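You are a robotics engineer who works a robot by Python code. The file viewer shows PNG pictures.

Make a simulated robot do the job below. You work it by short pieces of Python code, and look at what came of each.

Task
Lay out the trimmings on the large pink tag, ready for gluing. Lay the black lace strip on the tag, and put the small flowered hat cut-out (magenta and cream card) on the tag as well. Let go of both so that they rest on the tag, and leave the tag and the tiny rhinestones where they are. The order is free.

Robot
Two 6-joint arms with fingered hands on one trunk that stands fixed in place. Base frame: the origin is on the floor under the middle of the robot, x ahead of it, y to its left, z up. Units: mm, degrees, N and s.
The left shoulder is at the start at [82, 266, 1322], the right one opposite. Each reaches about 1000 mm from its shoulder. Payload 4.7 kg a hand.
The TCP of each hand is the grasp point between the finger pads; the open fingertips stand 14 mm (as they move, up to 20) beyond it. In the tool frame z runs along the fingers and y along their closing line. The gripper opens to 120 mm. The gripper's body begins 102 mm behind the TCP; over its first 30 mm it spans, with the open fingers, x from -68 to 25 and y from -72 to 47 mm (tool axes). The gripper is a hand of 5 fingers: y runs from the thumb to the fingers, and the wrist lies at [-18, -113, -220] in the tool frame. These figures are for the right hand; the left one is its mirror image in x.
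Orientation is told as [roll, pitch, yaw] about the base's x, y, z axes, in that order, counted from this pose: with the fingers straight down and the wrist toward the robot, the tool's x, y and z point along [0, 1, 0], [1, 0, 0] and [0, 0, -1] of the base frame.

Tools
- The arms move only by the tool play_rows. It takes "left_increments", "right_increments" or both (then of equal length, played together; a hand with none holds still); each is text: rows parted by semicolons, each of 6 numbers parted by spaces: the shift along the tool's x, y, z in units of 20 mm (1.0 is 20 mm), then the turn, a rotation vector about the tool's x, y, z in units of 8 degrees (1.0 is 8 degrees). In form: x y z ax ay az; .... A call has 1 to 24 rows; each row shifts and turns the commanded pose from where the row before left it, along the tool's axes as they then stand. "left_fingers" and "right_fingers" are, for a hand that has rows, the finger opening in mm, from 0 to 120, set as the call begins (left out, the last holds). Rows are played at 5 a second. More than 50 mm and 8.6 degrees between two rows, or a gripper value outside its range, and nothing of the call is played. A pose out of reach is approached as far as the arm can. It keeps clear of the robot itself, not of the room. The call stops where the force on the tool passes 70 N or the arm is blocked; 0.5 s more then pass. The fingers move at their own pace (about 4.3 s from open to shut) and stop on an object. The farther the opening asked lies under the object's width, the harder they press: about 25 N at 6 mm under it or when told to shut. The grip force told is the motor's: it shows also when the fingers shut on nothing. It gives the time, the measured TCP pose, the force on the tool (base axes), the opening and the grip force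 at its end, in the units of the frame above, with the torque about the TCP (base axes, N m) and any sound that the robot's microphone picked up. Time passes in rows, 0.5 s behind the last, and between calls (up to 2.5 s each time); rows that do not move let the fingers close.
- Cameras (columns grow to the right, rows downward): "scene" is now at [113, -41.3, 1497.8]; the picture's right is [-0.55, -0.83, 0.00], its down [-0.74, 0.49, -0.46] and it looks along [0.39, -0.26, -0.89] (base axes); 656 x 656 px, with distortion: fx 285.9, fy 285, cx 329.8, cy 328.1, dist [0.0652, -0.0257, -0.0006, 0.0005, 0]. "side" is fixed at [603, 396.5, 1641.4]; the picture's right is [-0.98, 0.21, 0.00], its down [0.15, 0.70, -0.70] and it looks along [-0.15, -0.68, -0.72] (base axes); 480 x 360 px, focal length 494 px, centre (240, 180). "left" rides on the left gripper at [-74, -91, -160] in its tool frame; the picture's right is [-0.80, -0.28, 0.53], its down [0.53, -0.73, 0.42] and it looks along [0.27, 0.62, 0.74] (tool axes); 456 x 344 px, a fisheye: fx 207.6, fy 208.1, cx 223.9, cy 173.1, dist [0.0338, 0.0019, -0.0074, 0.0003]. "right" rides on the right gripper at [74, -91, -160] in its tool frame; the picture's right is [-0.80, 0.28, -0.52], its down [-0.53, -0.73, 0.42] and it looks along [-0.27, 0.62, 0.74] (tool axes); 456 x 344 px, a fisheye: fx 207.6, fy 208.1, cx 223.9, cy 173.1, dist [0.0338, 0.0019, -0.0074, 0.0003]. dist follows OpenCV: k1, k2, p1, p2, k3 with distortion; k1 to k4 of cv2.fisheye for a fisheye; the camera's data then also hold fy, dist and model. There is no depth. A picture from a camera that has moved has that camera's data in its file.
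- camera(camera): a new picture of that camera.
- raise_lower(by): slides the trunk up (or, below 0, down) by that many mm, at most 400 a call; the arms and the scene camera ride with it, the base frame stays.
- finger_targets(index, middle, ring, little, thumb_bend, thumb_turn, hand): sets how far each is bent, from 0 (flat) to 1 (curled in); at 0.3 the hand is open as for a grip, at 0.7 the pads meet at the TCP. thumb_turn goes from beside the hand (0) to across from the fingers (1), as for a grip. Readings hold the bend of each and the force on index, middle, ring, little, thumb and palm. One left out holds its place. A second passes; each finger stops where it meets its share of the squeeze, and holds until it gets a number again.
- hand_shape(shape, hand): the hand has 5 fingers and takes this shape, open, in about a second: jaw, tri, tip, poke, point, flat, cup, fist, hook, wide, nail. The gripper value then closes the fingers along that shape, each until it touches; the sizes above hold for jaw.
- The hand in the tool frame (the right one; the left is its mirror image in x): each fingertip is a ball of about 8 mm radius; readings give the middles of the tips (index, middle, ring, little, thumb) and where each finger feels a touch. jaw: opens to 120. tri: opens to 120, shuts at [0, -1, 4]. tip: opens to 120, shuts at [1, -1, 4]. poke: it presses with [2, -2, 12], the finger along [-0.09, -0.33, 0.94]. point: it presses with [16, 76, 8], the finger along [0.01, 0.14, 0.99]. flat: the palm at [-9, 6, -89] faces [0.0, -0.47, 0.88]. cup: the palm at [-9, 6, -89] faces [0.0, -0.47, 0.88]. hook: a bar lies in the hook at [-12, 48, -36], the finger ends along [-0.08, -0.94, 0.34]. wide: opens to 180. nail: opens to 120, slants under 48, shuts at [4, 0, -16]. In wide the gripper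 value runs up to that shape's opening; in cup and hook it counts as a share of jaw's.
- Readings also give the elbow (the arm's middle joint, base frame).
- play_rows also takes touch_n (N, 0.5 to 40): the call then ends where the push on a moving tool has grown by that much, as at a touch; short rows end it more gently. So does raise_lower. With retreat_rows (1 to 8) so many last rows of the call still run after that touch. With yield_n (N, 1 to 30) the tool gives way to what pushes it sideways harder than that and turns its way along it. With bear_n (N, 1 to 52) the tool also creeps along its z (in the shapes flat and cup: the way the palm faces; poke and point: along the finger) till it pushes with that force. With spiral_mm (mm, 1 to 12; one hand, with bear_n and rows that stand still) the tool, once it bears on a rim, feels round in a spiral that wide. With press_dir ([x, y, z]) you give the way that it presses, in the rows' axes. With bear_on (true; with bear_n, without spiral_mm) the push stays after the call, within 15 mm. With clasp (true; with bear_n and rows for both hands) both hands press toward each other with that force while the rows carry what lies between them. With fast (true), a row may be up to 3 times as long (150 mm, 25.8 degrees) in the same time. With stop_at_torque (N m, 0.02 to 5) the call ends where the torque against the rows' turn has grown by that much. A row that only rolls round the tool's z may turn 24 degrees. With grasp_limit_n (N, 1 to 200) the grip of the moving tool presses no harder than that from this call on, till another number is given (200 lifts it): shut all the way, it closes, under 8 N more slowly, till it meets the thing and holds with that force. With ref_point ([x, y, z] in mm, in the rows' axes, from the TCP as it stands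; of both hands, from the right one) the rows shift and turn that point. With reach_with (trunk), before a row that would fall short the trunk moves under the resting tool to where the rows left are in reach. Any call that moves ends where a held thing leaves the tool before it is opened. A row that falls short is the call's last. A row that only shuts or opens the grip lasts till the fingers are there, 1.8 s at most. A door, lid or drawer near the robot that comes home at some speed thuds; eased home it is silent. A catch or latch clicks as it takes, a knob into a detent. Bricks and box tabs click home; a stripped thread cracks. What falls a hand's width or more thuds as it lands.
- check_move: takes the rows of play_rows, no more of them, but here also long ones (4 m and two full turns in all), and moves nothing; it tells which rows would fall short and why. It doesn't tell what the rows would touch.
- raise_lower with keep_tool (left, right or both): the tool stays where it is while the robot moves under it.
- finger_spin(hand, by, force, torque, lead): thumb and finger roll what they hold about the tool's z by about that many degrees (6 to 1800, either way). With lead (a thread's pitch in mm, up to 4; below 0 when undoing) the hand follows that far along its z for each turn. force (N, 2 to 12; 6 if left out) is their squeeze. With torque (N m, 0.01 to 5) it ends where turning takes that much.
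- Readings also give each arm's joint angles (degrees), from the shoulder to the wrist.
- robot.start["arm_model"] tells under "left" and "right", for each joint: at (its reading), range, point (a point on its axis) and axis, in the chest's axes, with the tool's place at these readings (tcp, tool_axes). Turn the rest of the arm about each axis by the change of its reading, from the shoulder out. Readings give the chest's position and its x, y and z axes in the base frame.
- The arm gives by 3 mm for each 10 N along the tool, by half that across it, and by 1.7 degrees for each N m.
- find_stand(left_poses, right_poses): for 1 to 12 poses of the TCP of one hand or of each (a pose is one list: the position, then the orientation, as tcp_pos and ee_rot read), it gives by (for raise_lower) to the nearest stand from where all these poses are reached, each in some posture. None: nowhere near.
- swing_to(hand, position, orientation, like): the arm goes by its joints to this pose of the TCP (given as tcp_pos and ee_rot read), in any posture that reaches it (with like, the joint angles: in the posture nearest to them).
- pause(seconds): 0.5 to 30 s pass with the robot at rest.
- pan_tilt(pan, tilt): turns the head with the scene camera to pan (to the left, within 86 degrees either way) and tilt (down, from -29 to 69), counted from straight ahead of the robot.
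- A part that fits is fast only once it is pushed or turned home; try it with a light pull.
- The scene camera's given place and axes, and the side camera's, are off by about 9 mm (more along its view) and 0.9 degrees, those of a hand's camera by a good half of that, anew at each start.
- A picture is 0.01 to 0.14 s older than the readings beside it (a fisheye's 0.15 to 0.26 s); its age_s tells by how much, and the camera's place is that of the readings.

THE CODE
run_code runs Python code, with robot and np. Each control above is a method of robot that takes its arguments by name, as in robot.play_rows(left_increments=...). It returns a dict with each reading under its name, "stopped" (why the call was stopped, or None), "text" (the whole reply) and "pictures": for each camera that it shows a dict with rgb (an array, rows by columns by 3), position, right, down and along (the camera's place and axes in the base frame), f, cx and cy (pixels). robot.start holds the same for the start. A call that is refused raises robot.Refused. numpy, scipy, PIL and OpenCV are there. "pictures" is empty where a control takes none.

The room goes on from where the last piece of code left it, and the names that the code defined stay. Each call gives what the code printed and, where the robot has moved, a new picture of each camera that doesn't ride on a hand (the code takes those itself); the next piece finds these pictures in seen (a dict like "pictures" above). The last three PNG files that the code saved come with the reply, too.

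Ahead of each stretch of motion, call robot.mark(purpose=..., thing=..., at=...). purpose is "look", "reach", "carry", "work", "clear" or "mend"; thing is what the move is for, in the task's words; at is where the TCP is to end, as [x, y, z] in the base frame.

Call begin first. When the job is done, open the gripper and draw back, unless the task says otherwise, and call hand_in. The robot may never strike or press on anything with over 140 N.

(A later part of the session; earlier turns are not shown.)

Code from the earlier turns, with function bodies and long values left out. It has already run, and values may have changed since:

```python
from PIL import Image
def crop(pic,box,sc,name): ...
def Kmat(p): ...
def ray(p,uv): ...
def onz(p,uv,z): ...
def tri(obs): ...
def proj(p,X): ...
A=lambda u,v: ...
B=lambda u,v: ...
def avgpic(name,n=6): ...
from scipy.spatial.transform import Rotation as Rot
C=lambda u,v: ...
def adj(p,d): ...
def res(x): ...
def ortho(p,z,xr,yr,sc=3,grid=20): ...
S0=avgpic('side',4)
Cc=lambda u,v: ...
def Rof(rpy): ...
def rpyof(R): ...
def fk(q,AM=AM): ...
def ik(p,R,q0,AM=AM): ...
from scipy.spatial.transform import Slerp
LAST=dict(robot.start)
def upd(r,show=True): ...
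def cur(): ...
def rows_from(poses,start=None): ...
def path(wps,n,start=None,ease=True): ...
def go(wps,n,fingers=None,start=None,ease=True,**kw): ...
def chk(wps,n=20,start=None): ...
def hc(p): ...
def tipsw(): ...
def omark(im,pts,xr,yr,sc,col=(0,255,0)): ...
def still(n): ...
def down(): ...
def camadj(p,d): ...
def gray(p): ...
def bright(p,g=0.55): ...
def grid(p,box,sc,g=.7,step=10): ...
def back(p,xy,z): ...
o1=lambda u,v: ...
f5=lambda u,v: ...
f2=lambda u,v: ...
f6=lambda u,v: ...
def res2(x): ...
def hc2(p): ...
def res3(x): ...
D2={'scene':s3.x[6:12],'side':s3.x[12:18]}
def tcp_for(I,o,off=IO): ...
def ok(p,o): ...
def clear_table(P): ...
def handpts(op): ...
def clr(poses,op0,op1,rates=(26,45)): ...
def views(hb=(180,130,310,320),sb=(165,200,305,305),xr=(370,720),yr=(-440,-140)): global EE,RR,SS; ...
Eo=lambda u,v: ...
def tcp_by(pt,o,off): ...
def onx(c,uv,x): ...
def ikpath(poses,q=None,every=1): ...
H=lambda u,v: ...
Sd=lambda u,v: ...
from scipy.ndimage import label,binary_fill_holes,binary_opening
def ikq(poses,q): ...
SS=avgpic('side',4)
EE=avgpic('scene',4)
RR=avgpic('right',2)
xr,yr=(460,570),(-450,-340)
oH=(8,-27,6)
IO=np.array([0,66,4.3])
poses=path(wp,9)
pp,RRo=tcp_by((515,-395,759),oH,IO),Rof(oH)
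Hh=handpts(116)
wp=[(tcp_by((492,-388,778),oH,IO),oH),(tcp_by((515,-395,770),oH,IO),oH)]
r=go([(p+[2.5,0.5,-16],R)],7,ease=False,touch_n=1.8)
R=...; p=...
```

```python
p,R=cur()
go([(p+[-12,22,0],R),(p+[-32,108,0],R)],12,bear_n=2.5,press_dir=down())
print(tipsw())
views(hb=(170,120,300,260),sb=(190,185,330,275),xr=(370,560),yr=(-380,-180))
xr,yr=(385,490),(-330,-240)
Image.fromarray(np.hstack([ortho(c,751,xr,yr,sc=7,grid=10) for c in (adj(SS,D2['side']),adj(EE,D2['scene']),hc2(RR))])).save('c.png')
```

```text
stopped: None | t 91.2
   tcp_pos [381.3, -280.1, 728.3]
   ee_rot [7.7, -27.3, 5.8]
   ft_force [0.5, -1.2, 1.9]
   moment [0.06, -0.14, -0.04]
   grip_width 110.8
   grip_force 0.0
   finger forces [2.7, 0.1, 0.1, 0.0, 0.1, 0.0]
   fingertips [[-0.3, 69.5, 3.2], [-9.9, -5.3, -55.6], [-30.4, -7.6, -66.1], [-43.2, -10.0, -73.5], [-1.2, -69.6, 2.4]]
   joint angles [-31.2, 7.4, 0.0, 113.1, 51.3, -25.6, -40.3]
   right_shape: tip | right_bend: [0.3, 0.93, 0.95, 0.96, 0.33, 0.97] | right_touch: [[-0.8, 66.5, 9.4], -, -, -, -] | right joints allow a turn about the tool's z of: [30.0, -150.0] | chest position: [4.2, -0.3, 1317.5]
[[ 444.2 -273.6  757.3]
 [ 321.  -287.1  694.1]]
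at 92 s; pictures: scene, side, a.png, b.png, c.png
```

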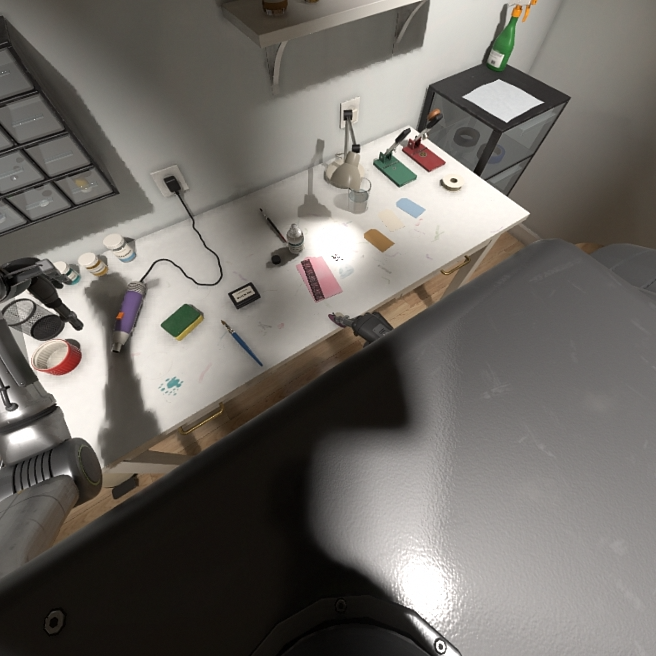

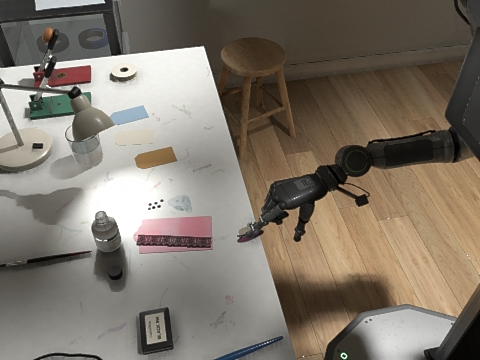

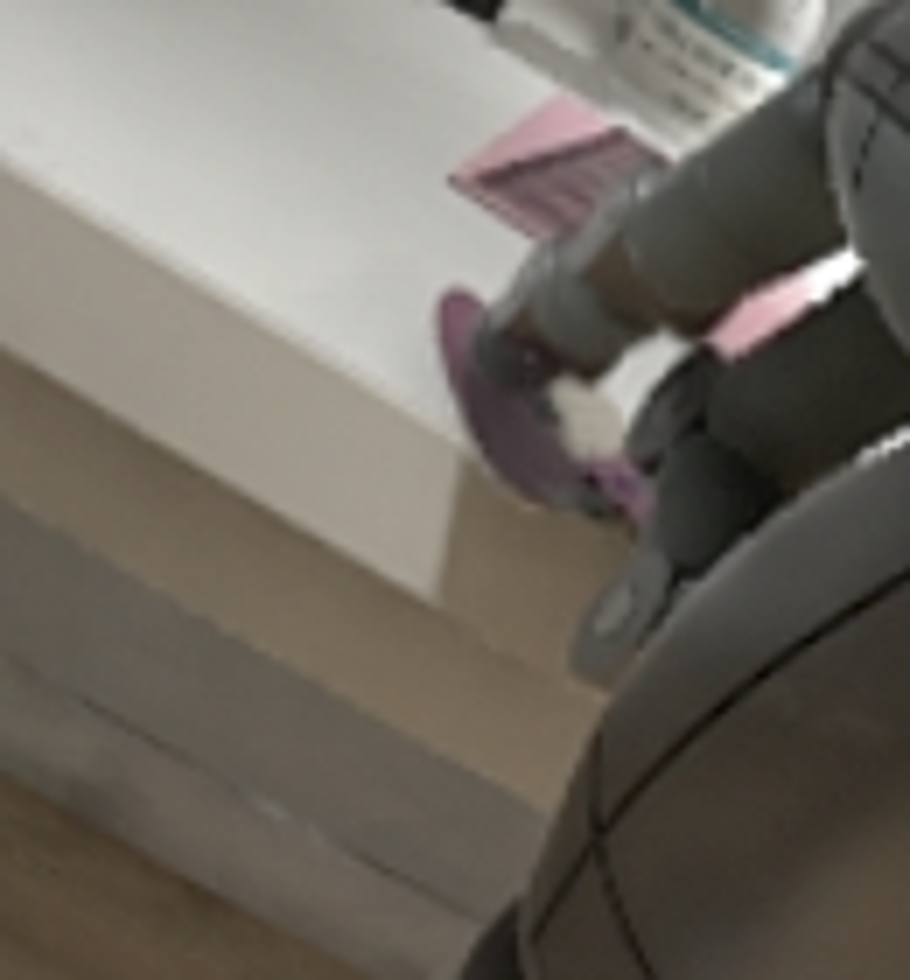

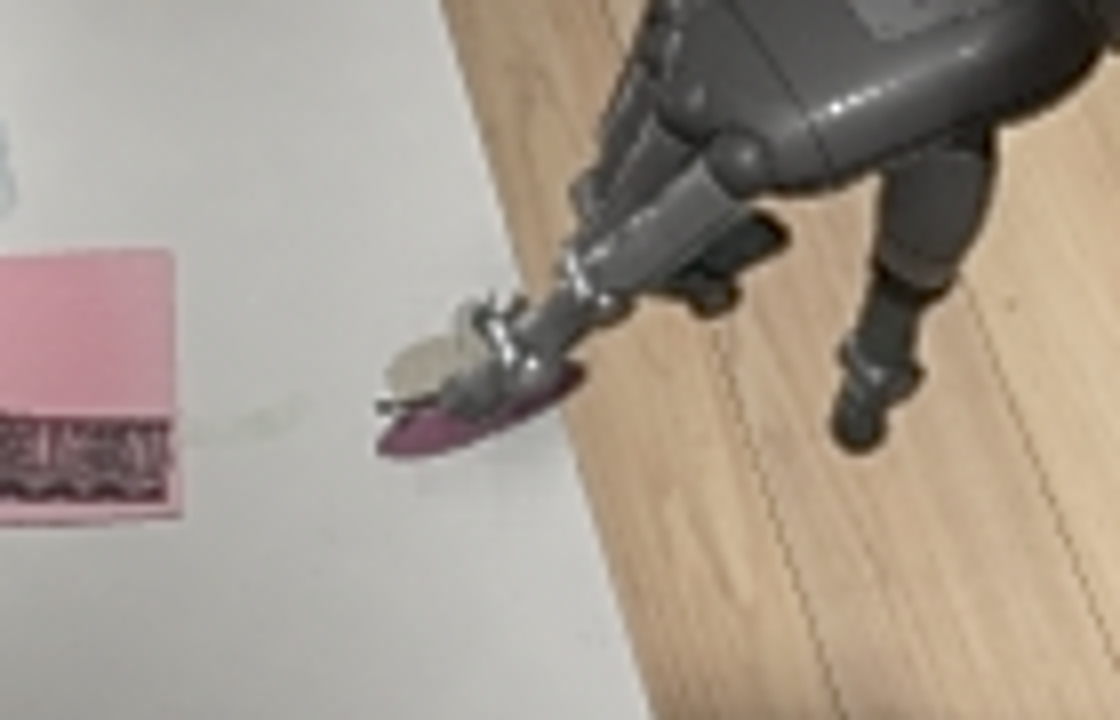

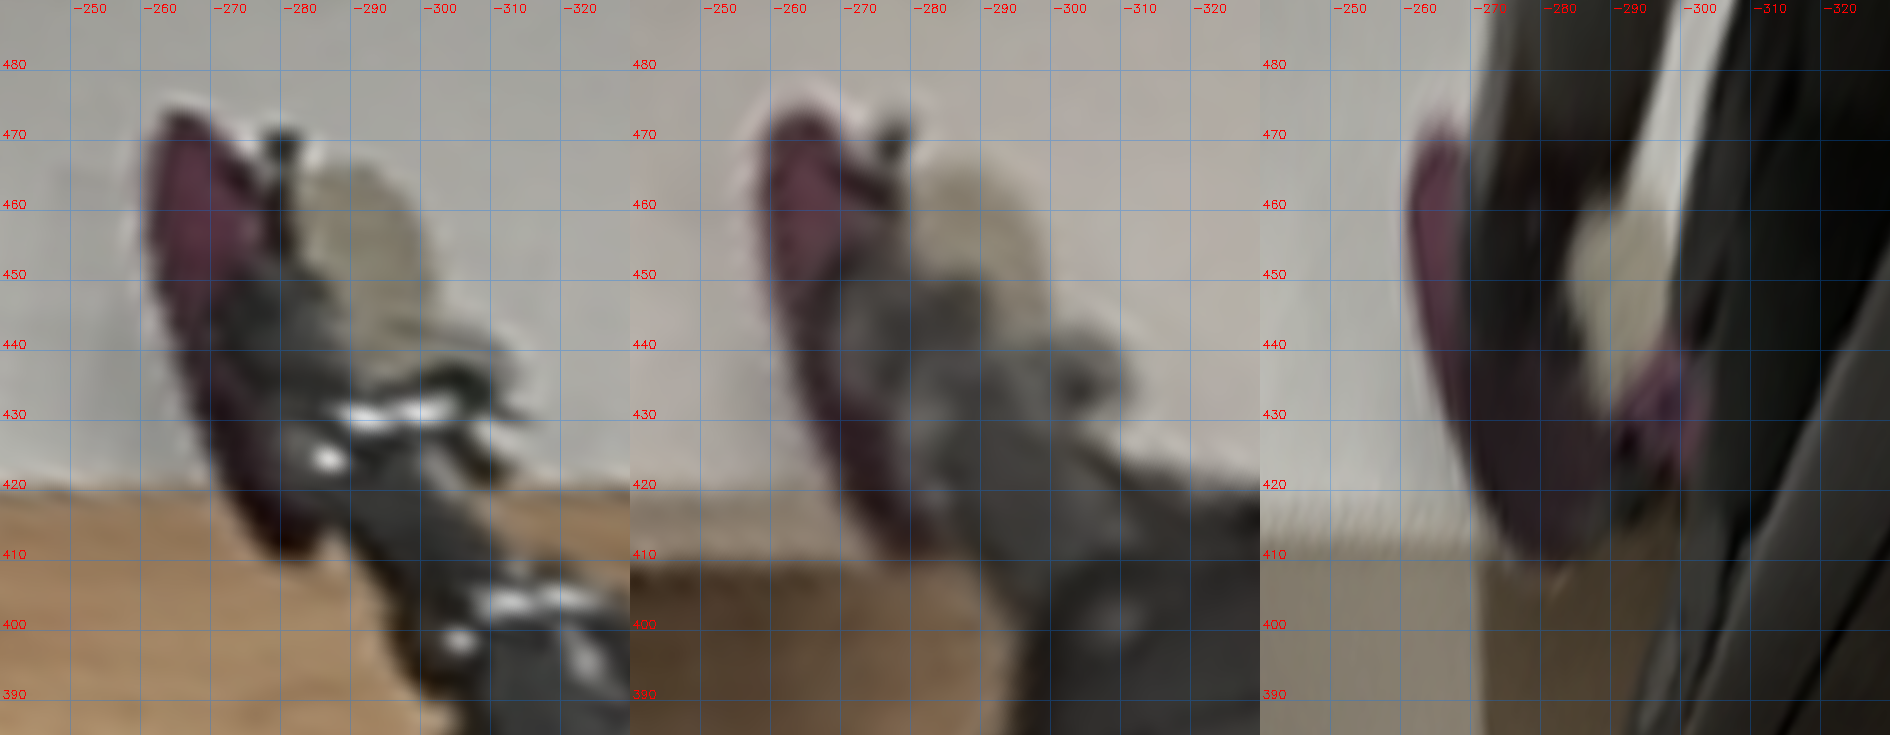

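```python
p,R=cur()
go([(p+[-12.5,14,0],R)],5,bear_n=2.5,press_dir=down())
print(tipsw())
views(hb=(170,120,300,260),sb=(190,185,330,275),xr=(370,560),yr=(-380,-180))
xr,yr=(380,485),(-315,-225)
Image.fromarray(np.hstack([ortho(c,751,xr,yr,sc=7,grid=10) for c in (adj(SS,D2['side']),adj(EE,D2['scene']),hc2(RR))])).save('c.png')
```

```text
stopped: None | t 93.8
   tcp_pos [369.8, -266.4, 733.2]
   ee_rot [7.7, -27.8, 5.8]
   ft_force [1.2, -1.5, 6.2]
   moment [0.07, -0.36, -0.11]
   grip_width 109.1
   grip_force 0.0
   finger forces [6.3, 0.0, 0.0, 0.0, 0.0, 0.1]
   fingertips [[-0.4, 61.4, 5.0], [-9.9, -5.3, -55.6], [-30.4, -7.6, -66.1], [-43.2, -10.0, -73.5], [0.1, -68.8, 3.3]]
   joint angles [-33.1, 4.9, 0.0, 114.4, 52.2, -26.0, -43.6]
   right_shape: tip | right_bend: [0.34, 0.93, 0.95, 0.96, 0.33, 0.97] | right_touch: [[-0.3, 59.2, 10.4], -, -, -, -] | right joints allow a turn about the tool's z of: [20.0, -150.0] | chest position: [4.0, -0.1, 1317.5]
[[ 426.1 -260.4  757.4]
 [ 310.7 -271.9  698.2]]
at 94 s; pictures: scene, side, a.png, b.png, c.png
```

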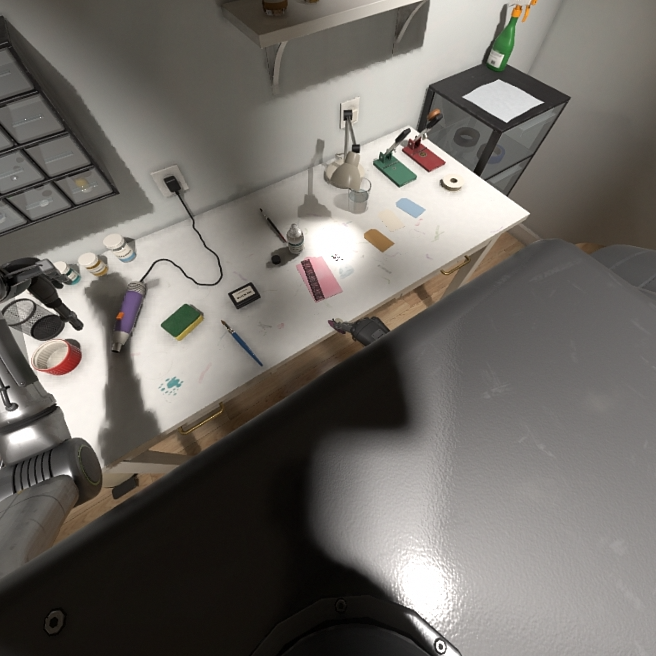

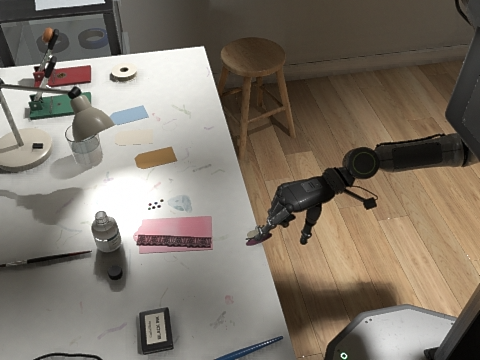

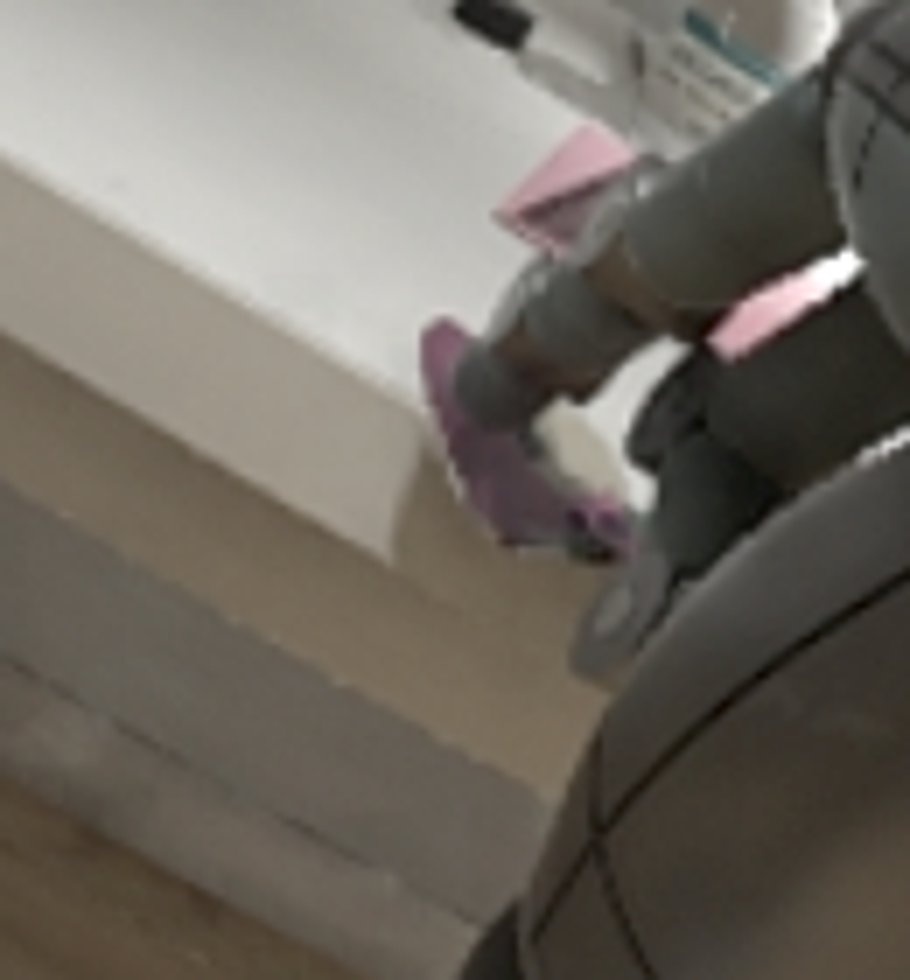

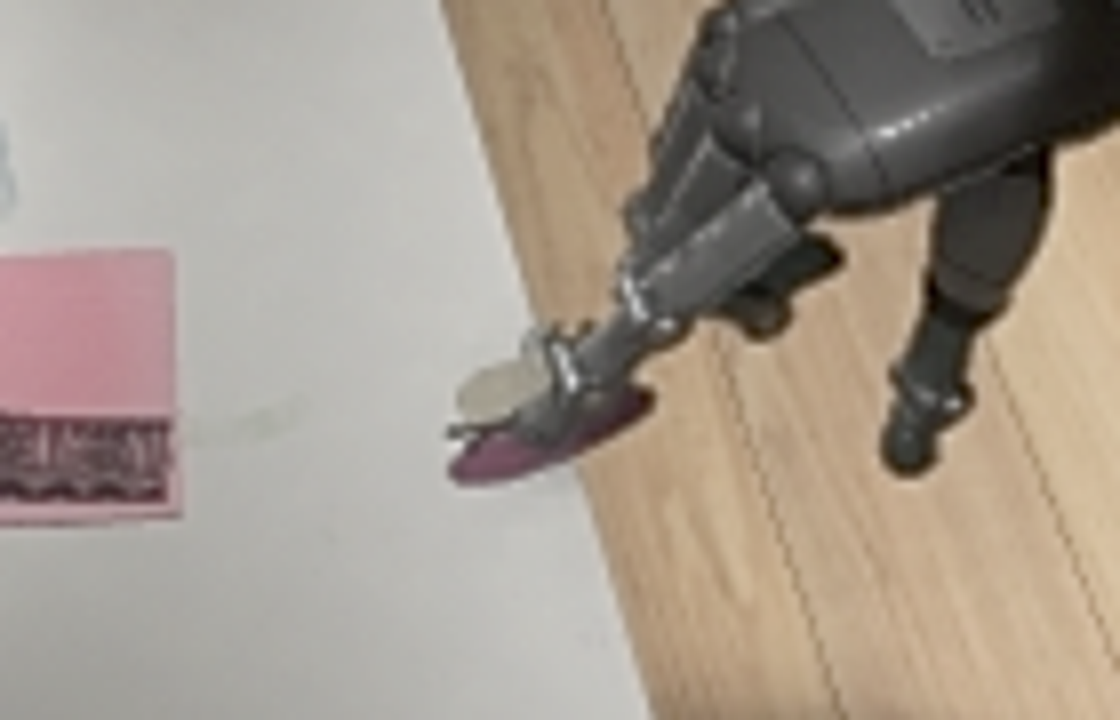

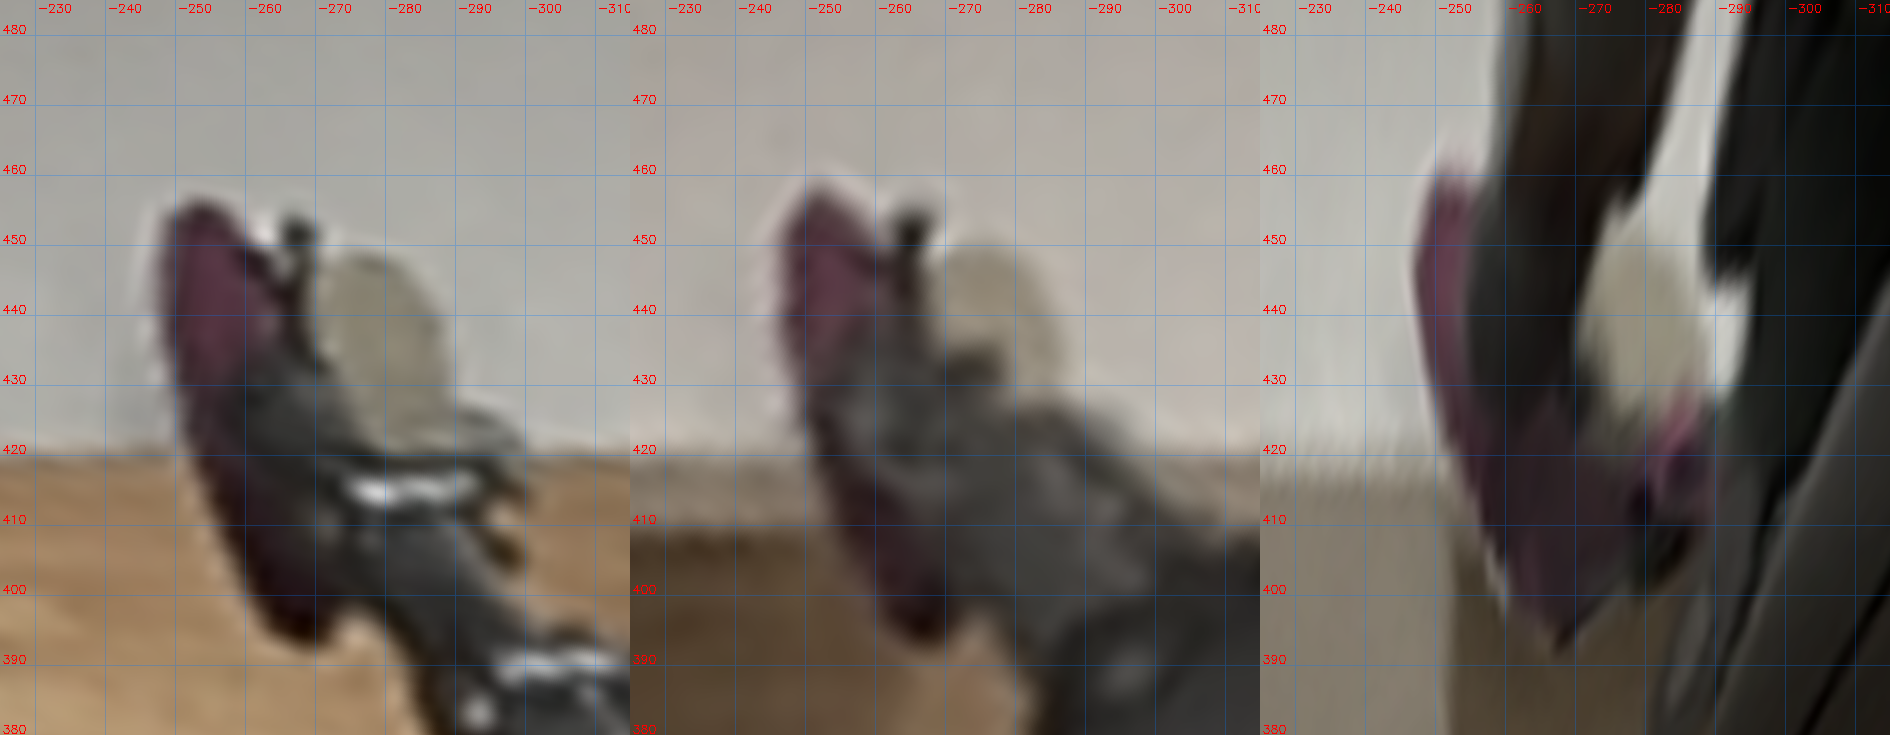

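```python
p,R=cur()
robot.mark(purpose='mend',thing='small flowered hat cut-out',at=[float(v) for v in p+[6.5,0,0]])
go([(p+[6.5,0,0],R)],3,ease=False)
print(tipsw())
views(hb=(170,120,300,260),sb=(190,185,330,275),xr=(370,560),yr=(-380,-180))
SS=avgpic('side',2)
Image.fromarray(np.hstack([ortho(c,751,xr,yr,sc=7,grid=10) for c in (adj(SS,D2['side']),adj(EE,D2['scene']),hc2(RR))])).save('c.png')
```

```text
stopped: None | t 95.6
   tcp_pos [375.2, -266.2, 734.3]
   ee_rot [7.8, -28.1, 5.8]
   ft_force [-3.4, -1.1, 10.1]
   moment [0.07, -0.6, -0.02]
   grip_width 108.6
   grip_force 0.1
   finger forces [9.8, 0.0, 0.1, 0.0, 0.0, 0.0]
   fingertips [[1.3, 58.6, 5.8], [-9.9, -5.3, -55.6], [-30.4, -7.6, -66.1], [-43.2, -10.0, -73.5], [0.1, -68.8, 3.3]]
   joint angles [-32.4, 5.0, 0.0, 114.2, 52.1, -25.9, -43.2]
   right_shape: tip | right_bend: [0.35, 0.93, 0.95, 0.96, 0.33, 0.97] | right_touch: [[-0.5, 56.1, 10.3], -, -, -, -] | right joints allow a turn about the tool's z of: [20.0, -150.0] | chest position: [1.8, 1.2, 1318.9]
[[ 429.  -258.6  757. ]
 [ 316.3 -271.6  699. ]]
at 97 s; pictures: scene, side, a.png, b.png, c.png
```

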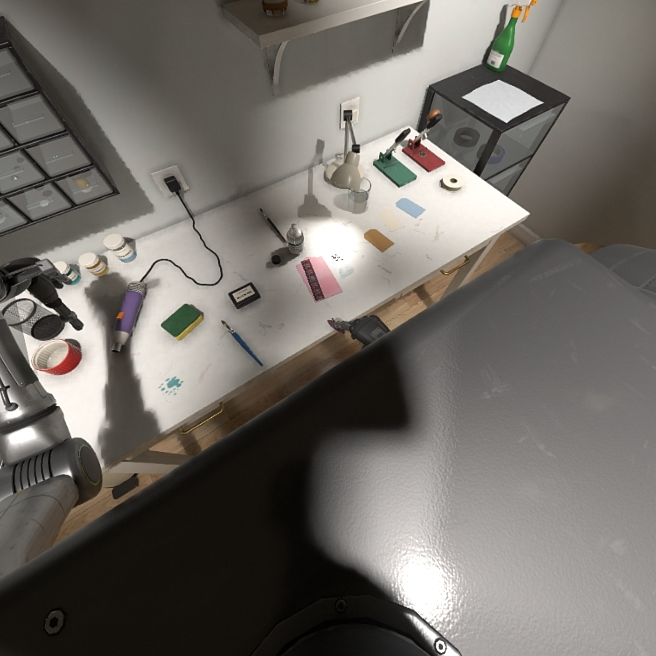

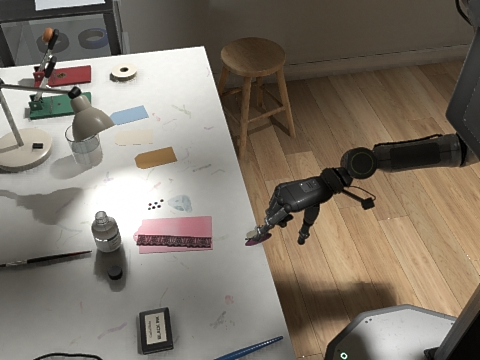

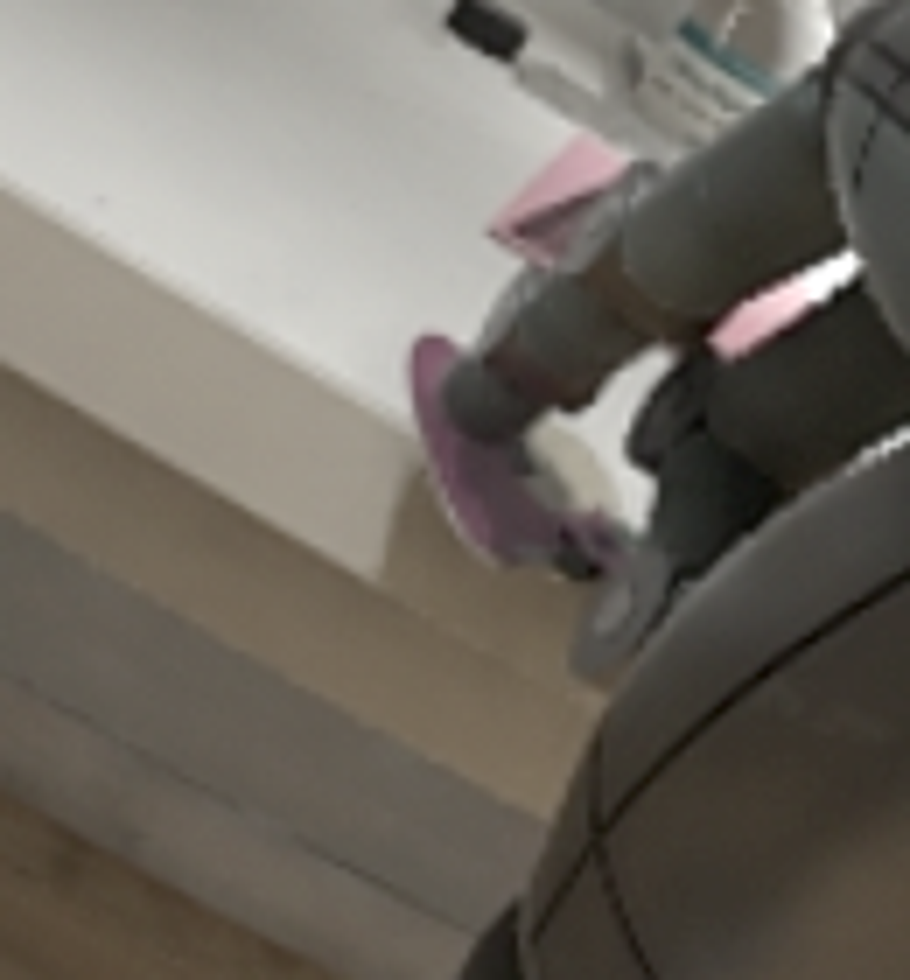

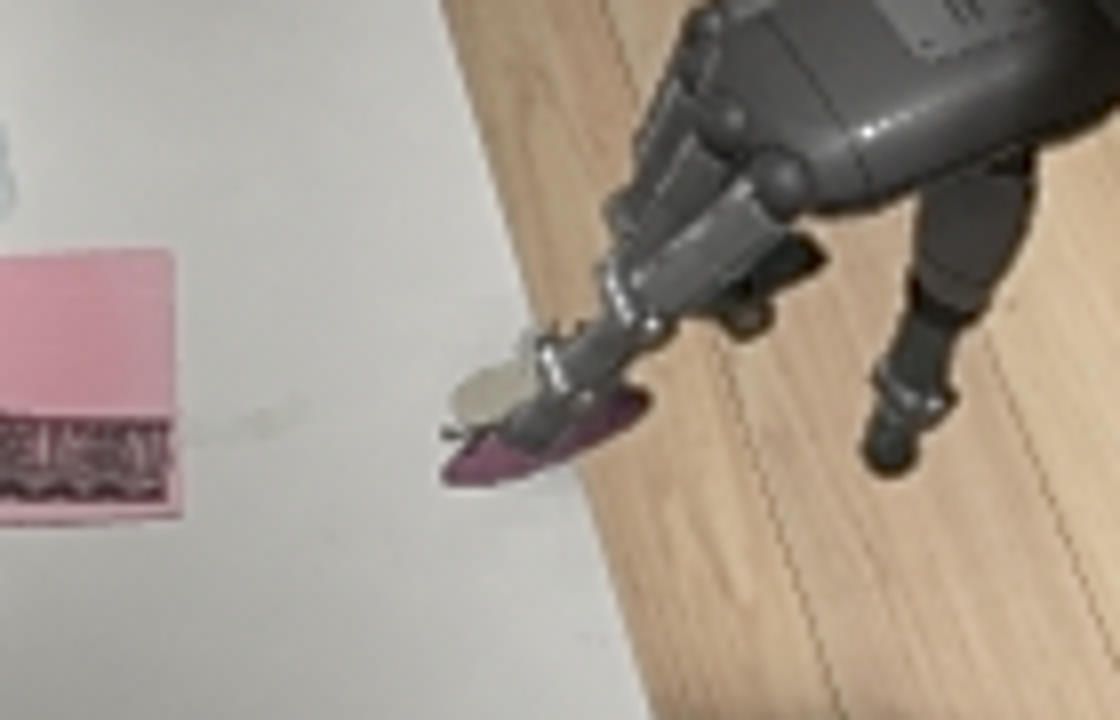

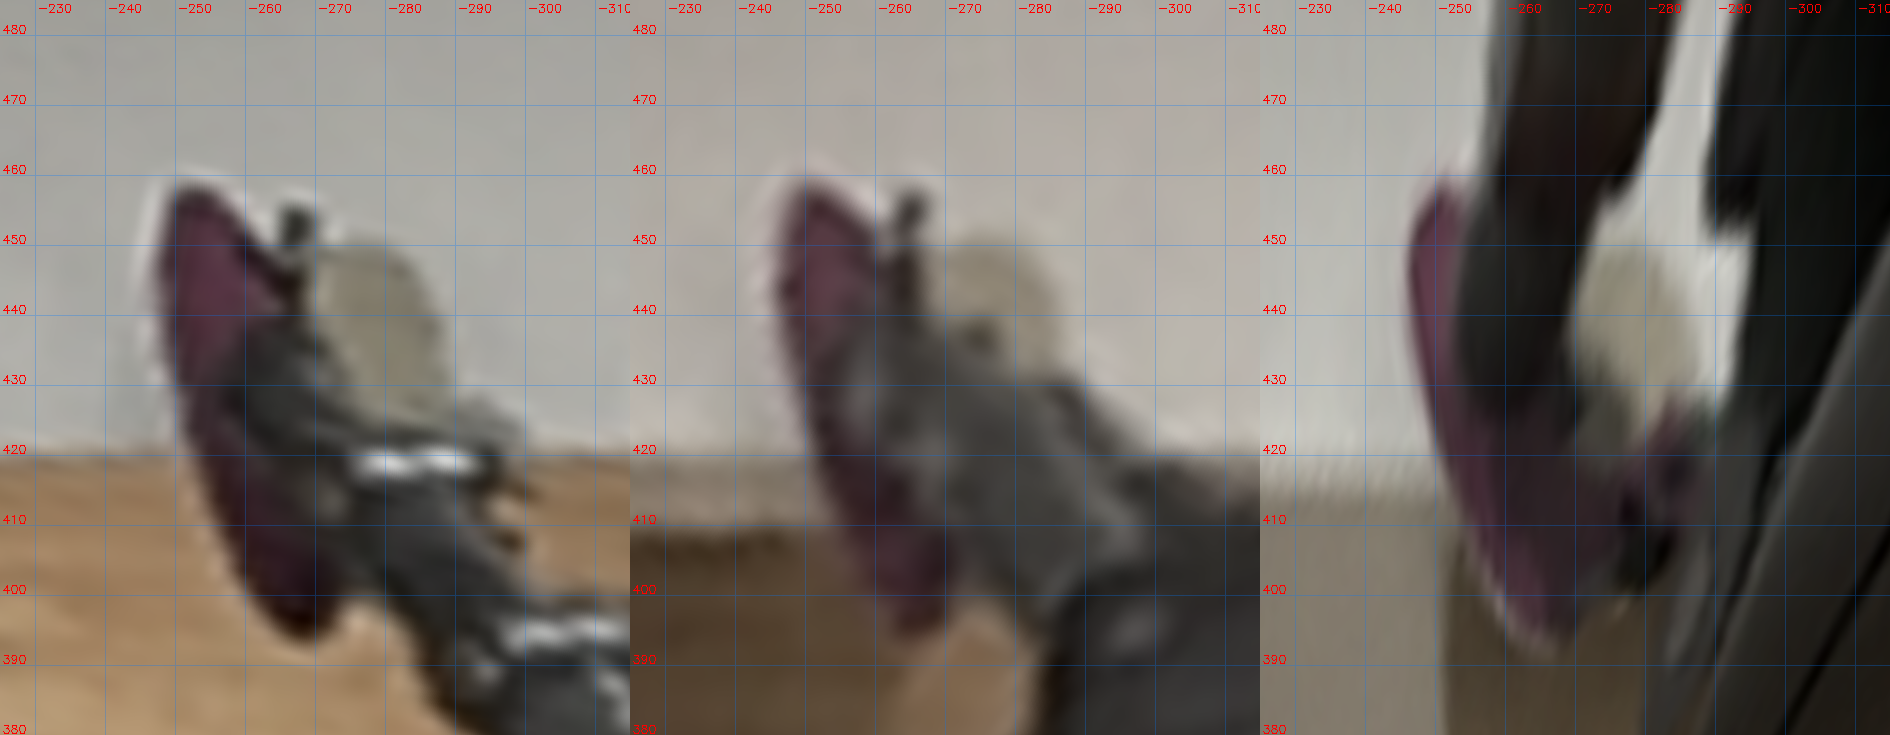

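```python
p,R=cur()
go([(p+[5,0,2],R)],3,ease=False)
print(tipsw())
views(hb=(170,120,300,260),sb=(190,185,330,275),xr=(370,560),yr=(-380,-180))
SS=avgpic('side',2)
Image.fromarray(np.hstack([ortho(c,751,xr,yr,sc=7,grid=10) for c in (adj(SS,D2['side']),adj(EE,D2['scene']),hc2(RR))])).save('c.png')
```

```text
stopped: None | t 100.2
   tcp_pos [380.7, -265.9, 734.1]
   ee_rot [7.7, -27.8, 6.1]
   ft_force [-2.0, 0.7, 4.9]
   moment [0.03, -0.32, 0.02]
   grip_width 108.0
   grip_force 0.1
   finger forces [5.7, 0.0, 0.0, 0.1, 0.0, 0.0]
   fingertips [[0.3, 59.2, 4.8], [-9.9, -5.3, -55.6], [-30.4, -7.6, -66.1], [-43.2, -10.0, -73.5], [0.0, -69.1, 1.7]]
   joint angles [-31.7, 5.2, 0.0, 114.2, 50.2, -26.6, -41.1]
   right_shape: tip | right_bend: [0.36, 0.93, 0.95, 0.96, 0.33, 0.98] | right_touch: [[-0.6, 56.3, 10.3], -, -, -, -] | right joints allow a turn about the tool's z of: [30.0, -150.0] | chest position: [1.3, 1.6, 1317.4]
[[ 434.9 -259.2  757.5]
 [ 320.7 -272.1  700.4]]
at 102 s; pictures: scene, side, a.png, b.png, c.png
```

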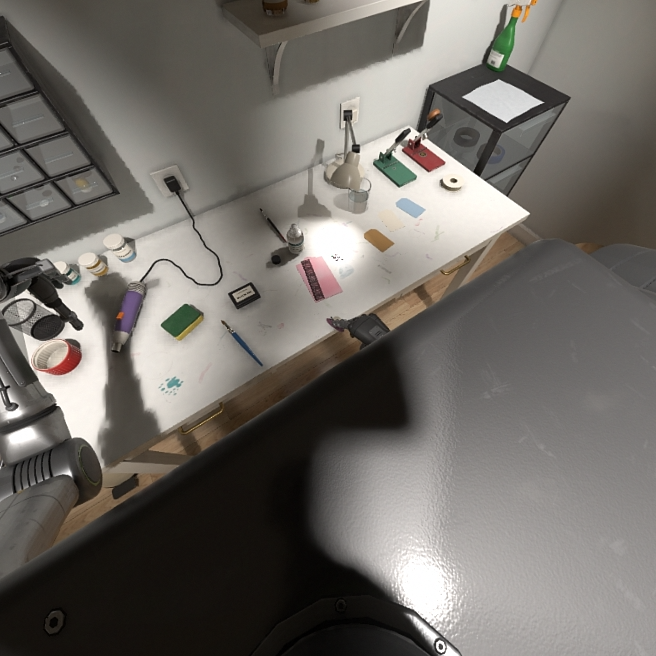

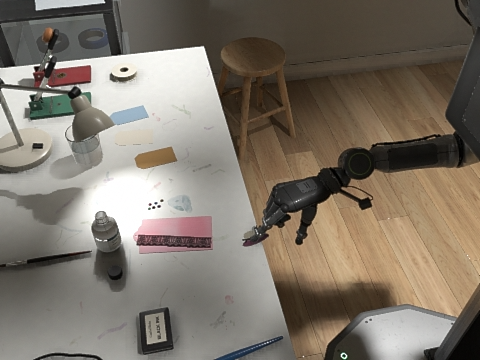

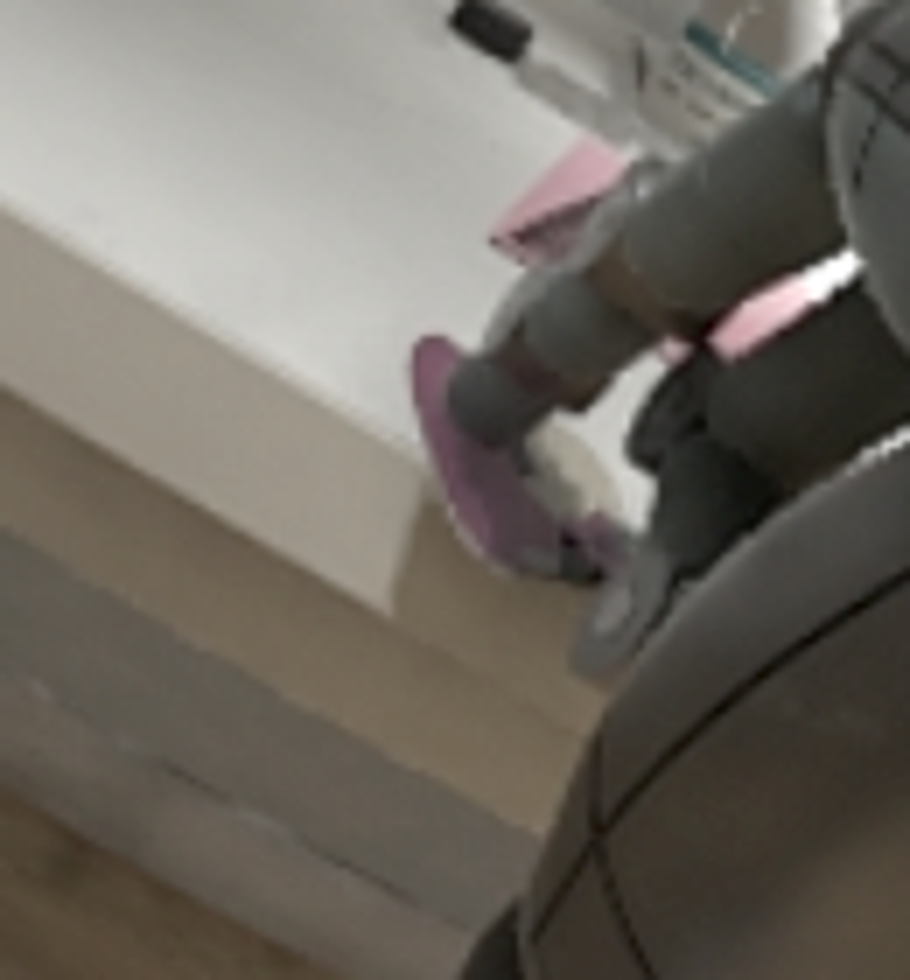

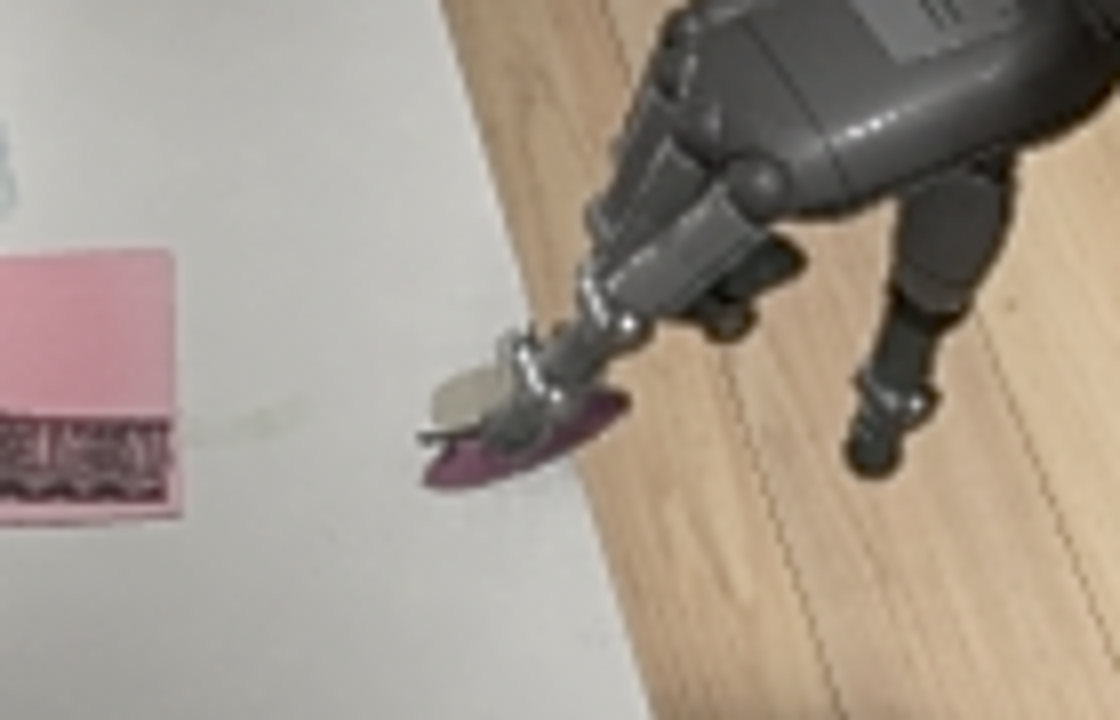

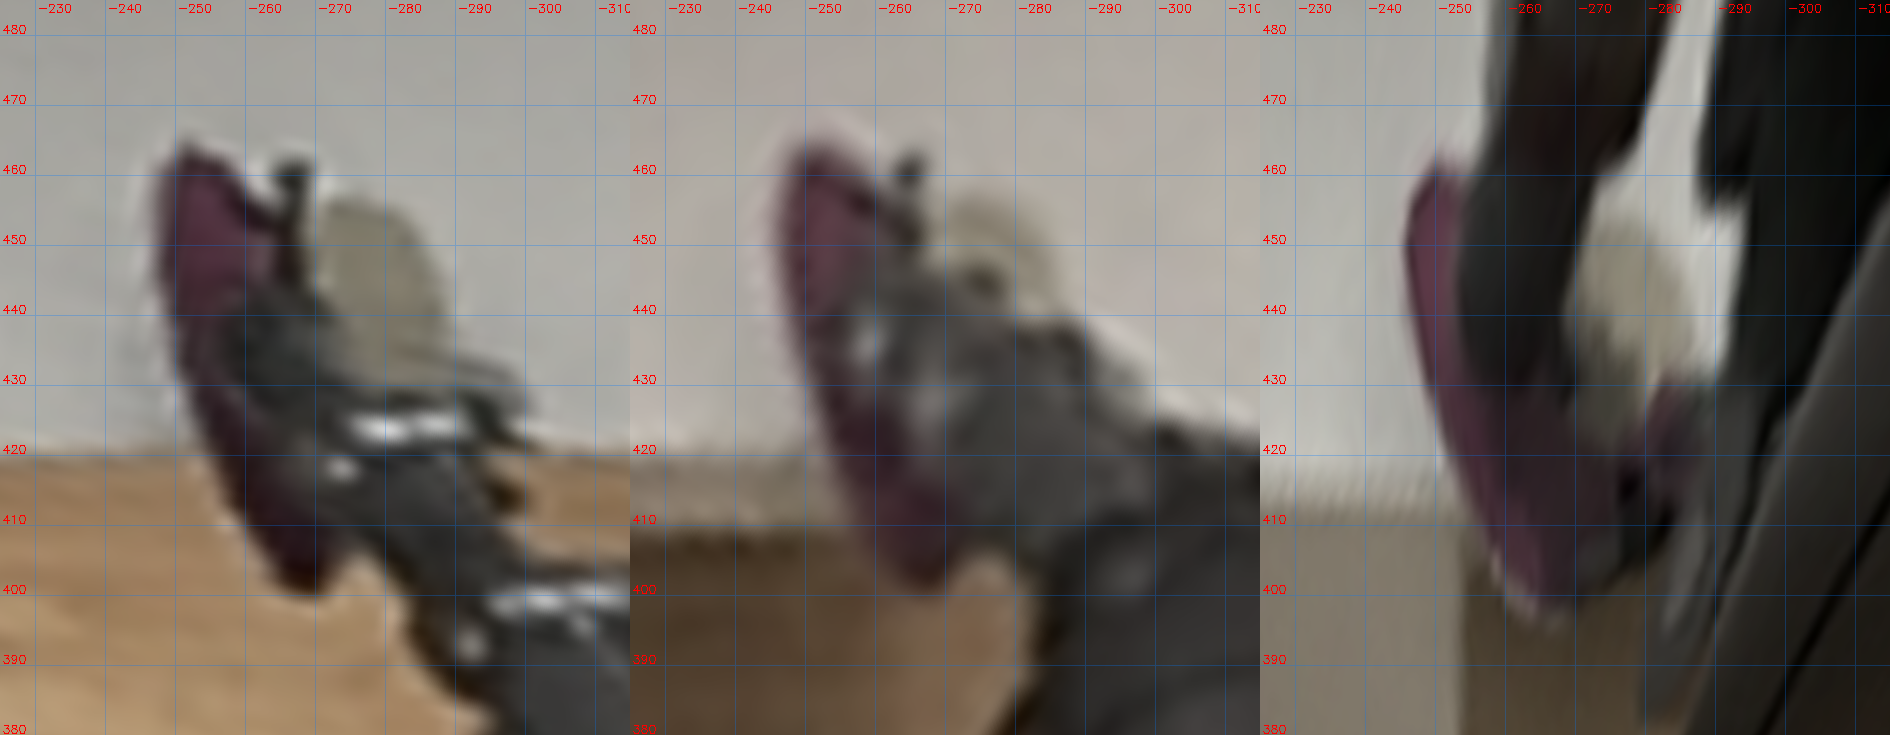

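```python
oG=(12,-77,10)
pA=tcp_by((405,-266,737),oG,(0,-25,3.5))
p0,Rr0=cur();sl=Slerp([0,1],Rot.from_matrix([Rr0,Rof(oG)]))
I0=tipsw()[0];I1=pA+Rof(oG)@[0,25,5];n=15;poses=[(p0+[0,0,10],Rr0)]
for i in range(1,n+1):
    t=i/n;e=0.35*t+0.65*(3*t*t-2*t**3);R=sl(min(1,e*1.15)).as_matrix()
    yi=max(25,59-(59-25)*i/13);I=I0+[0,0,16]+(I1-I0-[0,0,16])*e
    poses.append((I-R@[0,yi,5],R))
for rate in (2.6,3.5):
    print([np.round(p+R@[0,-max(25,69-rate*(i+1)),3])[[0,2]].tolist() for i,(p,R) in enumerate(poses)])
print('knuckle',[np.round(p+R@[-10,8,-38]).tolist() for i,(p,R) in enumerate(poses)])
print(clr(poses,108,32,(26,36)))
r=robot.check_move(right_increments=rows_from(poses+[(pA+[-3,0,4],Rof(oG))]));print(r['text'],ikq(poses,LAST['right_joint angles'])[0][-1])
```

```text
[[324.0, 711.0], [329.0, 716.0], [336.0, 715.0], [343.0, 713.0], [350.0, 711.0], [358.0, 709.0], [365.0, 709.0], [373.0, 709.0], [381.0, 710.0], [388.0, 712.0], [394.0, 715.0], [399.0, 719.0], [404.0, 723.0], [404.0, 729.0], [404.0, 732.0], [404.0, 735.0]]
[[324.0, 711.0], [331.0, 717.0], [338.0, 716.0], [346.0, 715.0], [353.0, 714.0], [362.0, 713.0], [370.0, 713.0], [377.0, 714.0], [385.0, 717.0], [392.0, 720.0], [397.0, 724.0], [402.0, 729.0], [406.0, 733.0], [406.0, 736.0], [405.0, 737.0], [405.0, 737.0]]
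knuckle [[372.0, -282.0, 780.0], [374.0, -282.0, 786.0], [375.0, -282.0, 785.0], [376.0, -283.0, 783.0], [376.0, -284.0, 782.0], [377.0, -284.0, 780.0], [377.0, -285.0, 778.0], [378.0, -286.0, 777.0], [378.0, -287.0, 775.0], [379.0, -287.0, 774.0], [379.0, -288.0, 774.0], [380.0, -288.0, 774.0], [380.0, -289.0, 774.0], [380.0, -289.0, 777.0], [379.0, -289.0, 777.0], [379.0, -289.0, 778.0]]
[9, 15, 15, 15, 15, 15, 15, 15, 15, 15, 10, 6, 3, 3, 4, 5]
every row is in reach
right fingertips at the last pose, as now bent (base frame): [[424.0, -263.0, 818.0], [357.0, -297.0, 769.0], [355.0, -319.0, 768.0], [353.0, -334.0, 767.0], [391.0, -269.0, 694.0]] [ -20.4    8.1    0.    74.2  160.8  -65.6 -150.5]
at 104 s; pictures: scene, side
```

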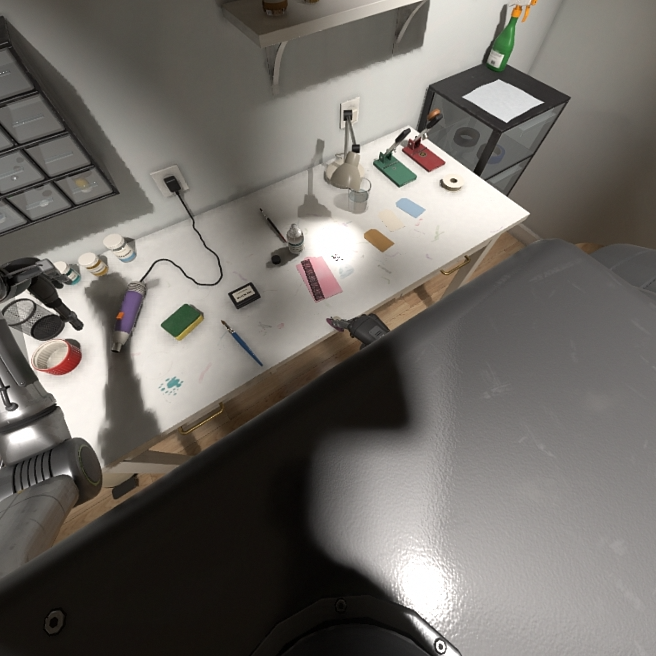

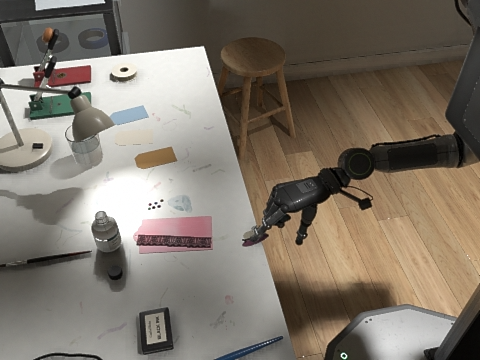

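```python
robot.mark(purpose='reach',thing='small flowered hat cut-out',at=[float(v) for v in pA+[-2,0,3]])
upd(robot.play_rows(right_increments=rows_from(poses[:1])))
def hatpos(pic,z=751,xr=(370,700),yr=(-450,-220)):
    im=ortho(adj(pic,D2['side']),z,xr,yr,sc=3,grid=0).astype(float)
    m=(im[...,0]>im[...,1]*1.35)&(im[...,2]>im[...,1]*1.1)&(im[...,0]<135);m=binary_opening(m,iterations=2)
    m[:int((xr[1]-515)*3)]=0
    ii,jj=np.nonzero(m);return xr[1]-ii.min()/3
ft=hatpos(avgpic('side',1));print('far tip x',ft)
if 458<ft<467:
    upd(robot.play_rows(right_increments=rows_from(poses[1:]),right_fingers=32))
    print(tipsw())
views(hb=(170,160,290,290),sb=(220,200,320,280),xr=(370,560),yr=(-380,-180))
Image.fromarray(np.hstack([ortho(c,751,xr,yr,sc=7,grid=10) for c in (adj(SS,D2['side']),adj(EE,D2['scene']))])).save('c.png')
```

```text
stopped: None | t 104.8
   tcp_pos [381.7, -266.8, 739.4]
   ee_rot [7.7, -27.0, 5.9]
   ft_force [-0.5, 0.7, 0.9]
   moment [-0.01, 0.03, 0.0]
   grip_width 110.3
   grip_force 0.2
   finger forces [0.0, 0.1, 0.0, 0.1, 0.1, 0.1]
   fingertips [[0.2, 61.5, 5.7], [-9.9, -5.3, -55.6], [-30.4, -7.6, -66.1], [-43.2, -10.0, -73.5], [-0.4, -68.6, 3.2]]
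   joint angles [-31.7, 5.3, 0.0, 115.7, 46.9, -28.1, -37.5]
   right_shape: tip | right_bend: [0.33, 0.93, 0.95, 0.96, 0.33, 0.98] | right joints allow a turn about the tool's z of: [20.0, -140.0] | chest position: [2.3, -0.5, 1318.1]
far tip x 460.0
stopped: None | t 108.3
   tcp_pos [407.6, -264.7, 763.4]
   ee_rot [11.8, -76.8, 10.3]
   ft_force [0.6, 0.1, 1.1]
   moment [0.01, 0.03, 0.0]
   grip_width 33.0
   grip_force 0.0
   finger forces [0.1, 0.0, 0.0, 0.0, 0.0, 0.1]
   fingertips [[0.3, 23.8, 5.5], [-9.6, -5.2, -56.9], [-30.4, -7.6, -66.1], [-43.2, -10.0, -73.5], [0.1, -25.0, 3.4]]
   joint angles [-20.9, 8.2, 0.0, 75.2, 160.5, -65.2, -150.2]
   right_shape: tip | right_bend: [0.59, 0.93, 0.95, 0.96, 0.59, 1.0] | right joints allow a turn about the tool's z of: [10.0, -50.0] | chest position: [2.5, -0.7, 1318.2]
[[ 417.8 -261.4  785.4]
 [ 405.  -264.4  738.3]]
at 108 s; pictures: scene, side, a.png, b.png, c.png
```

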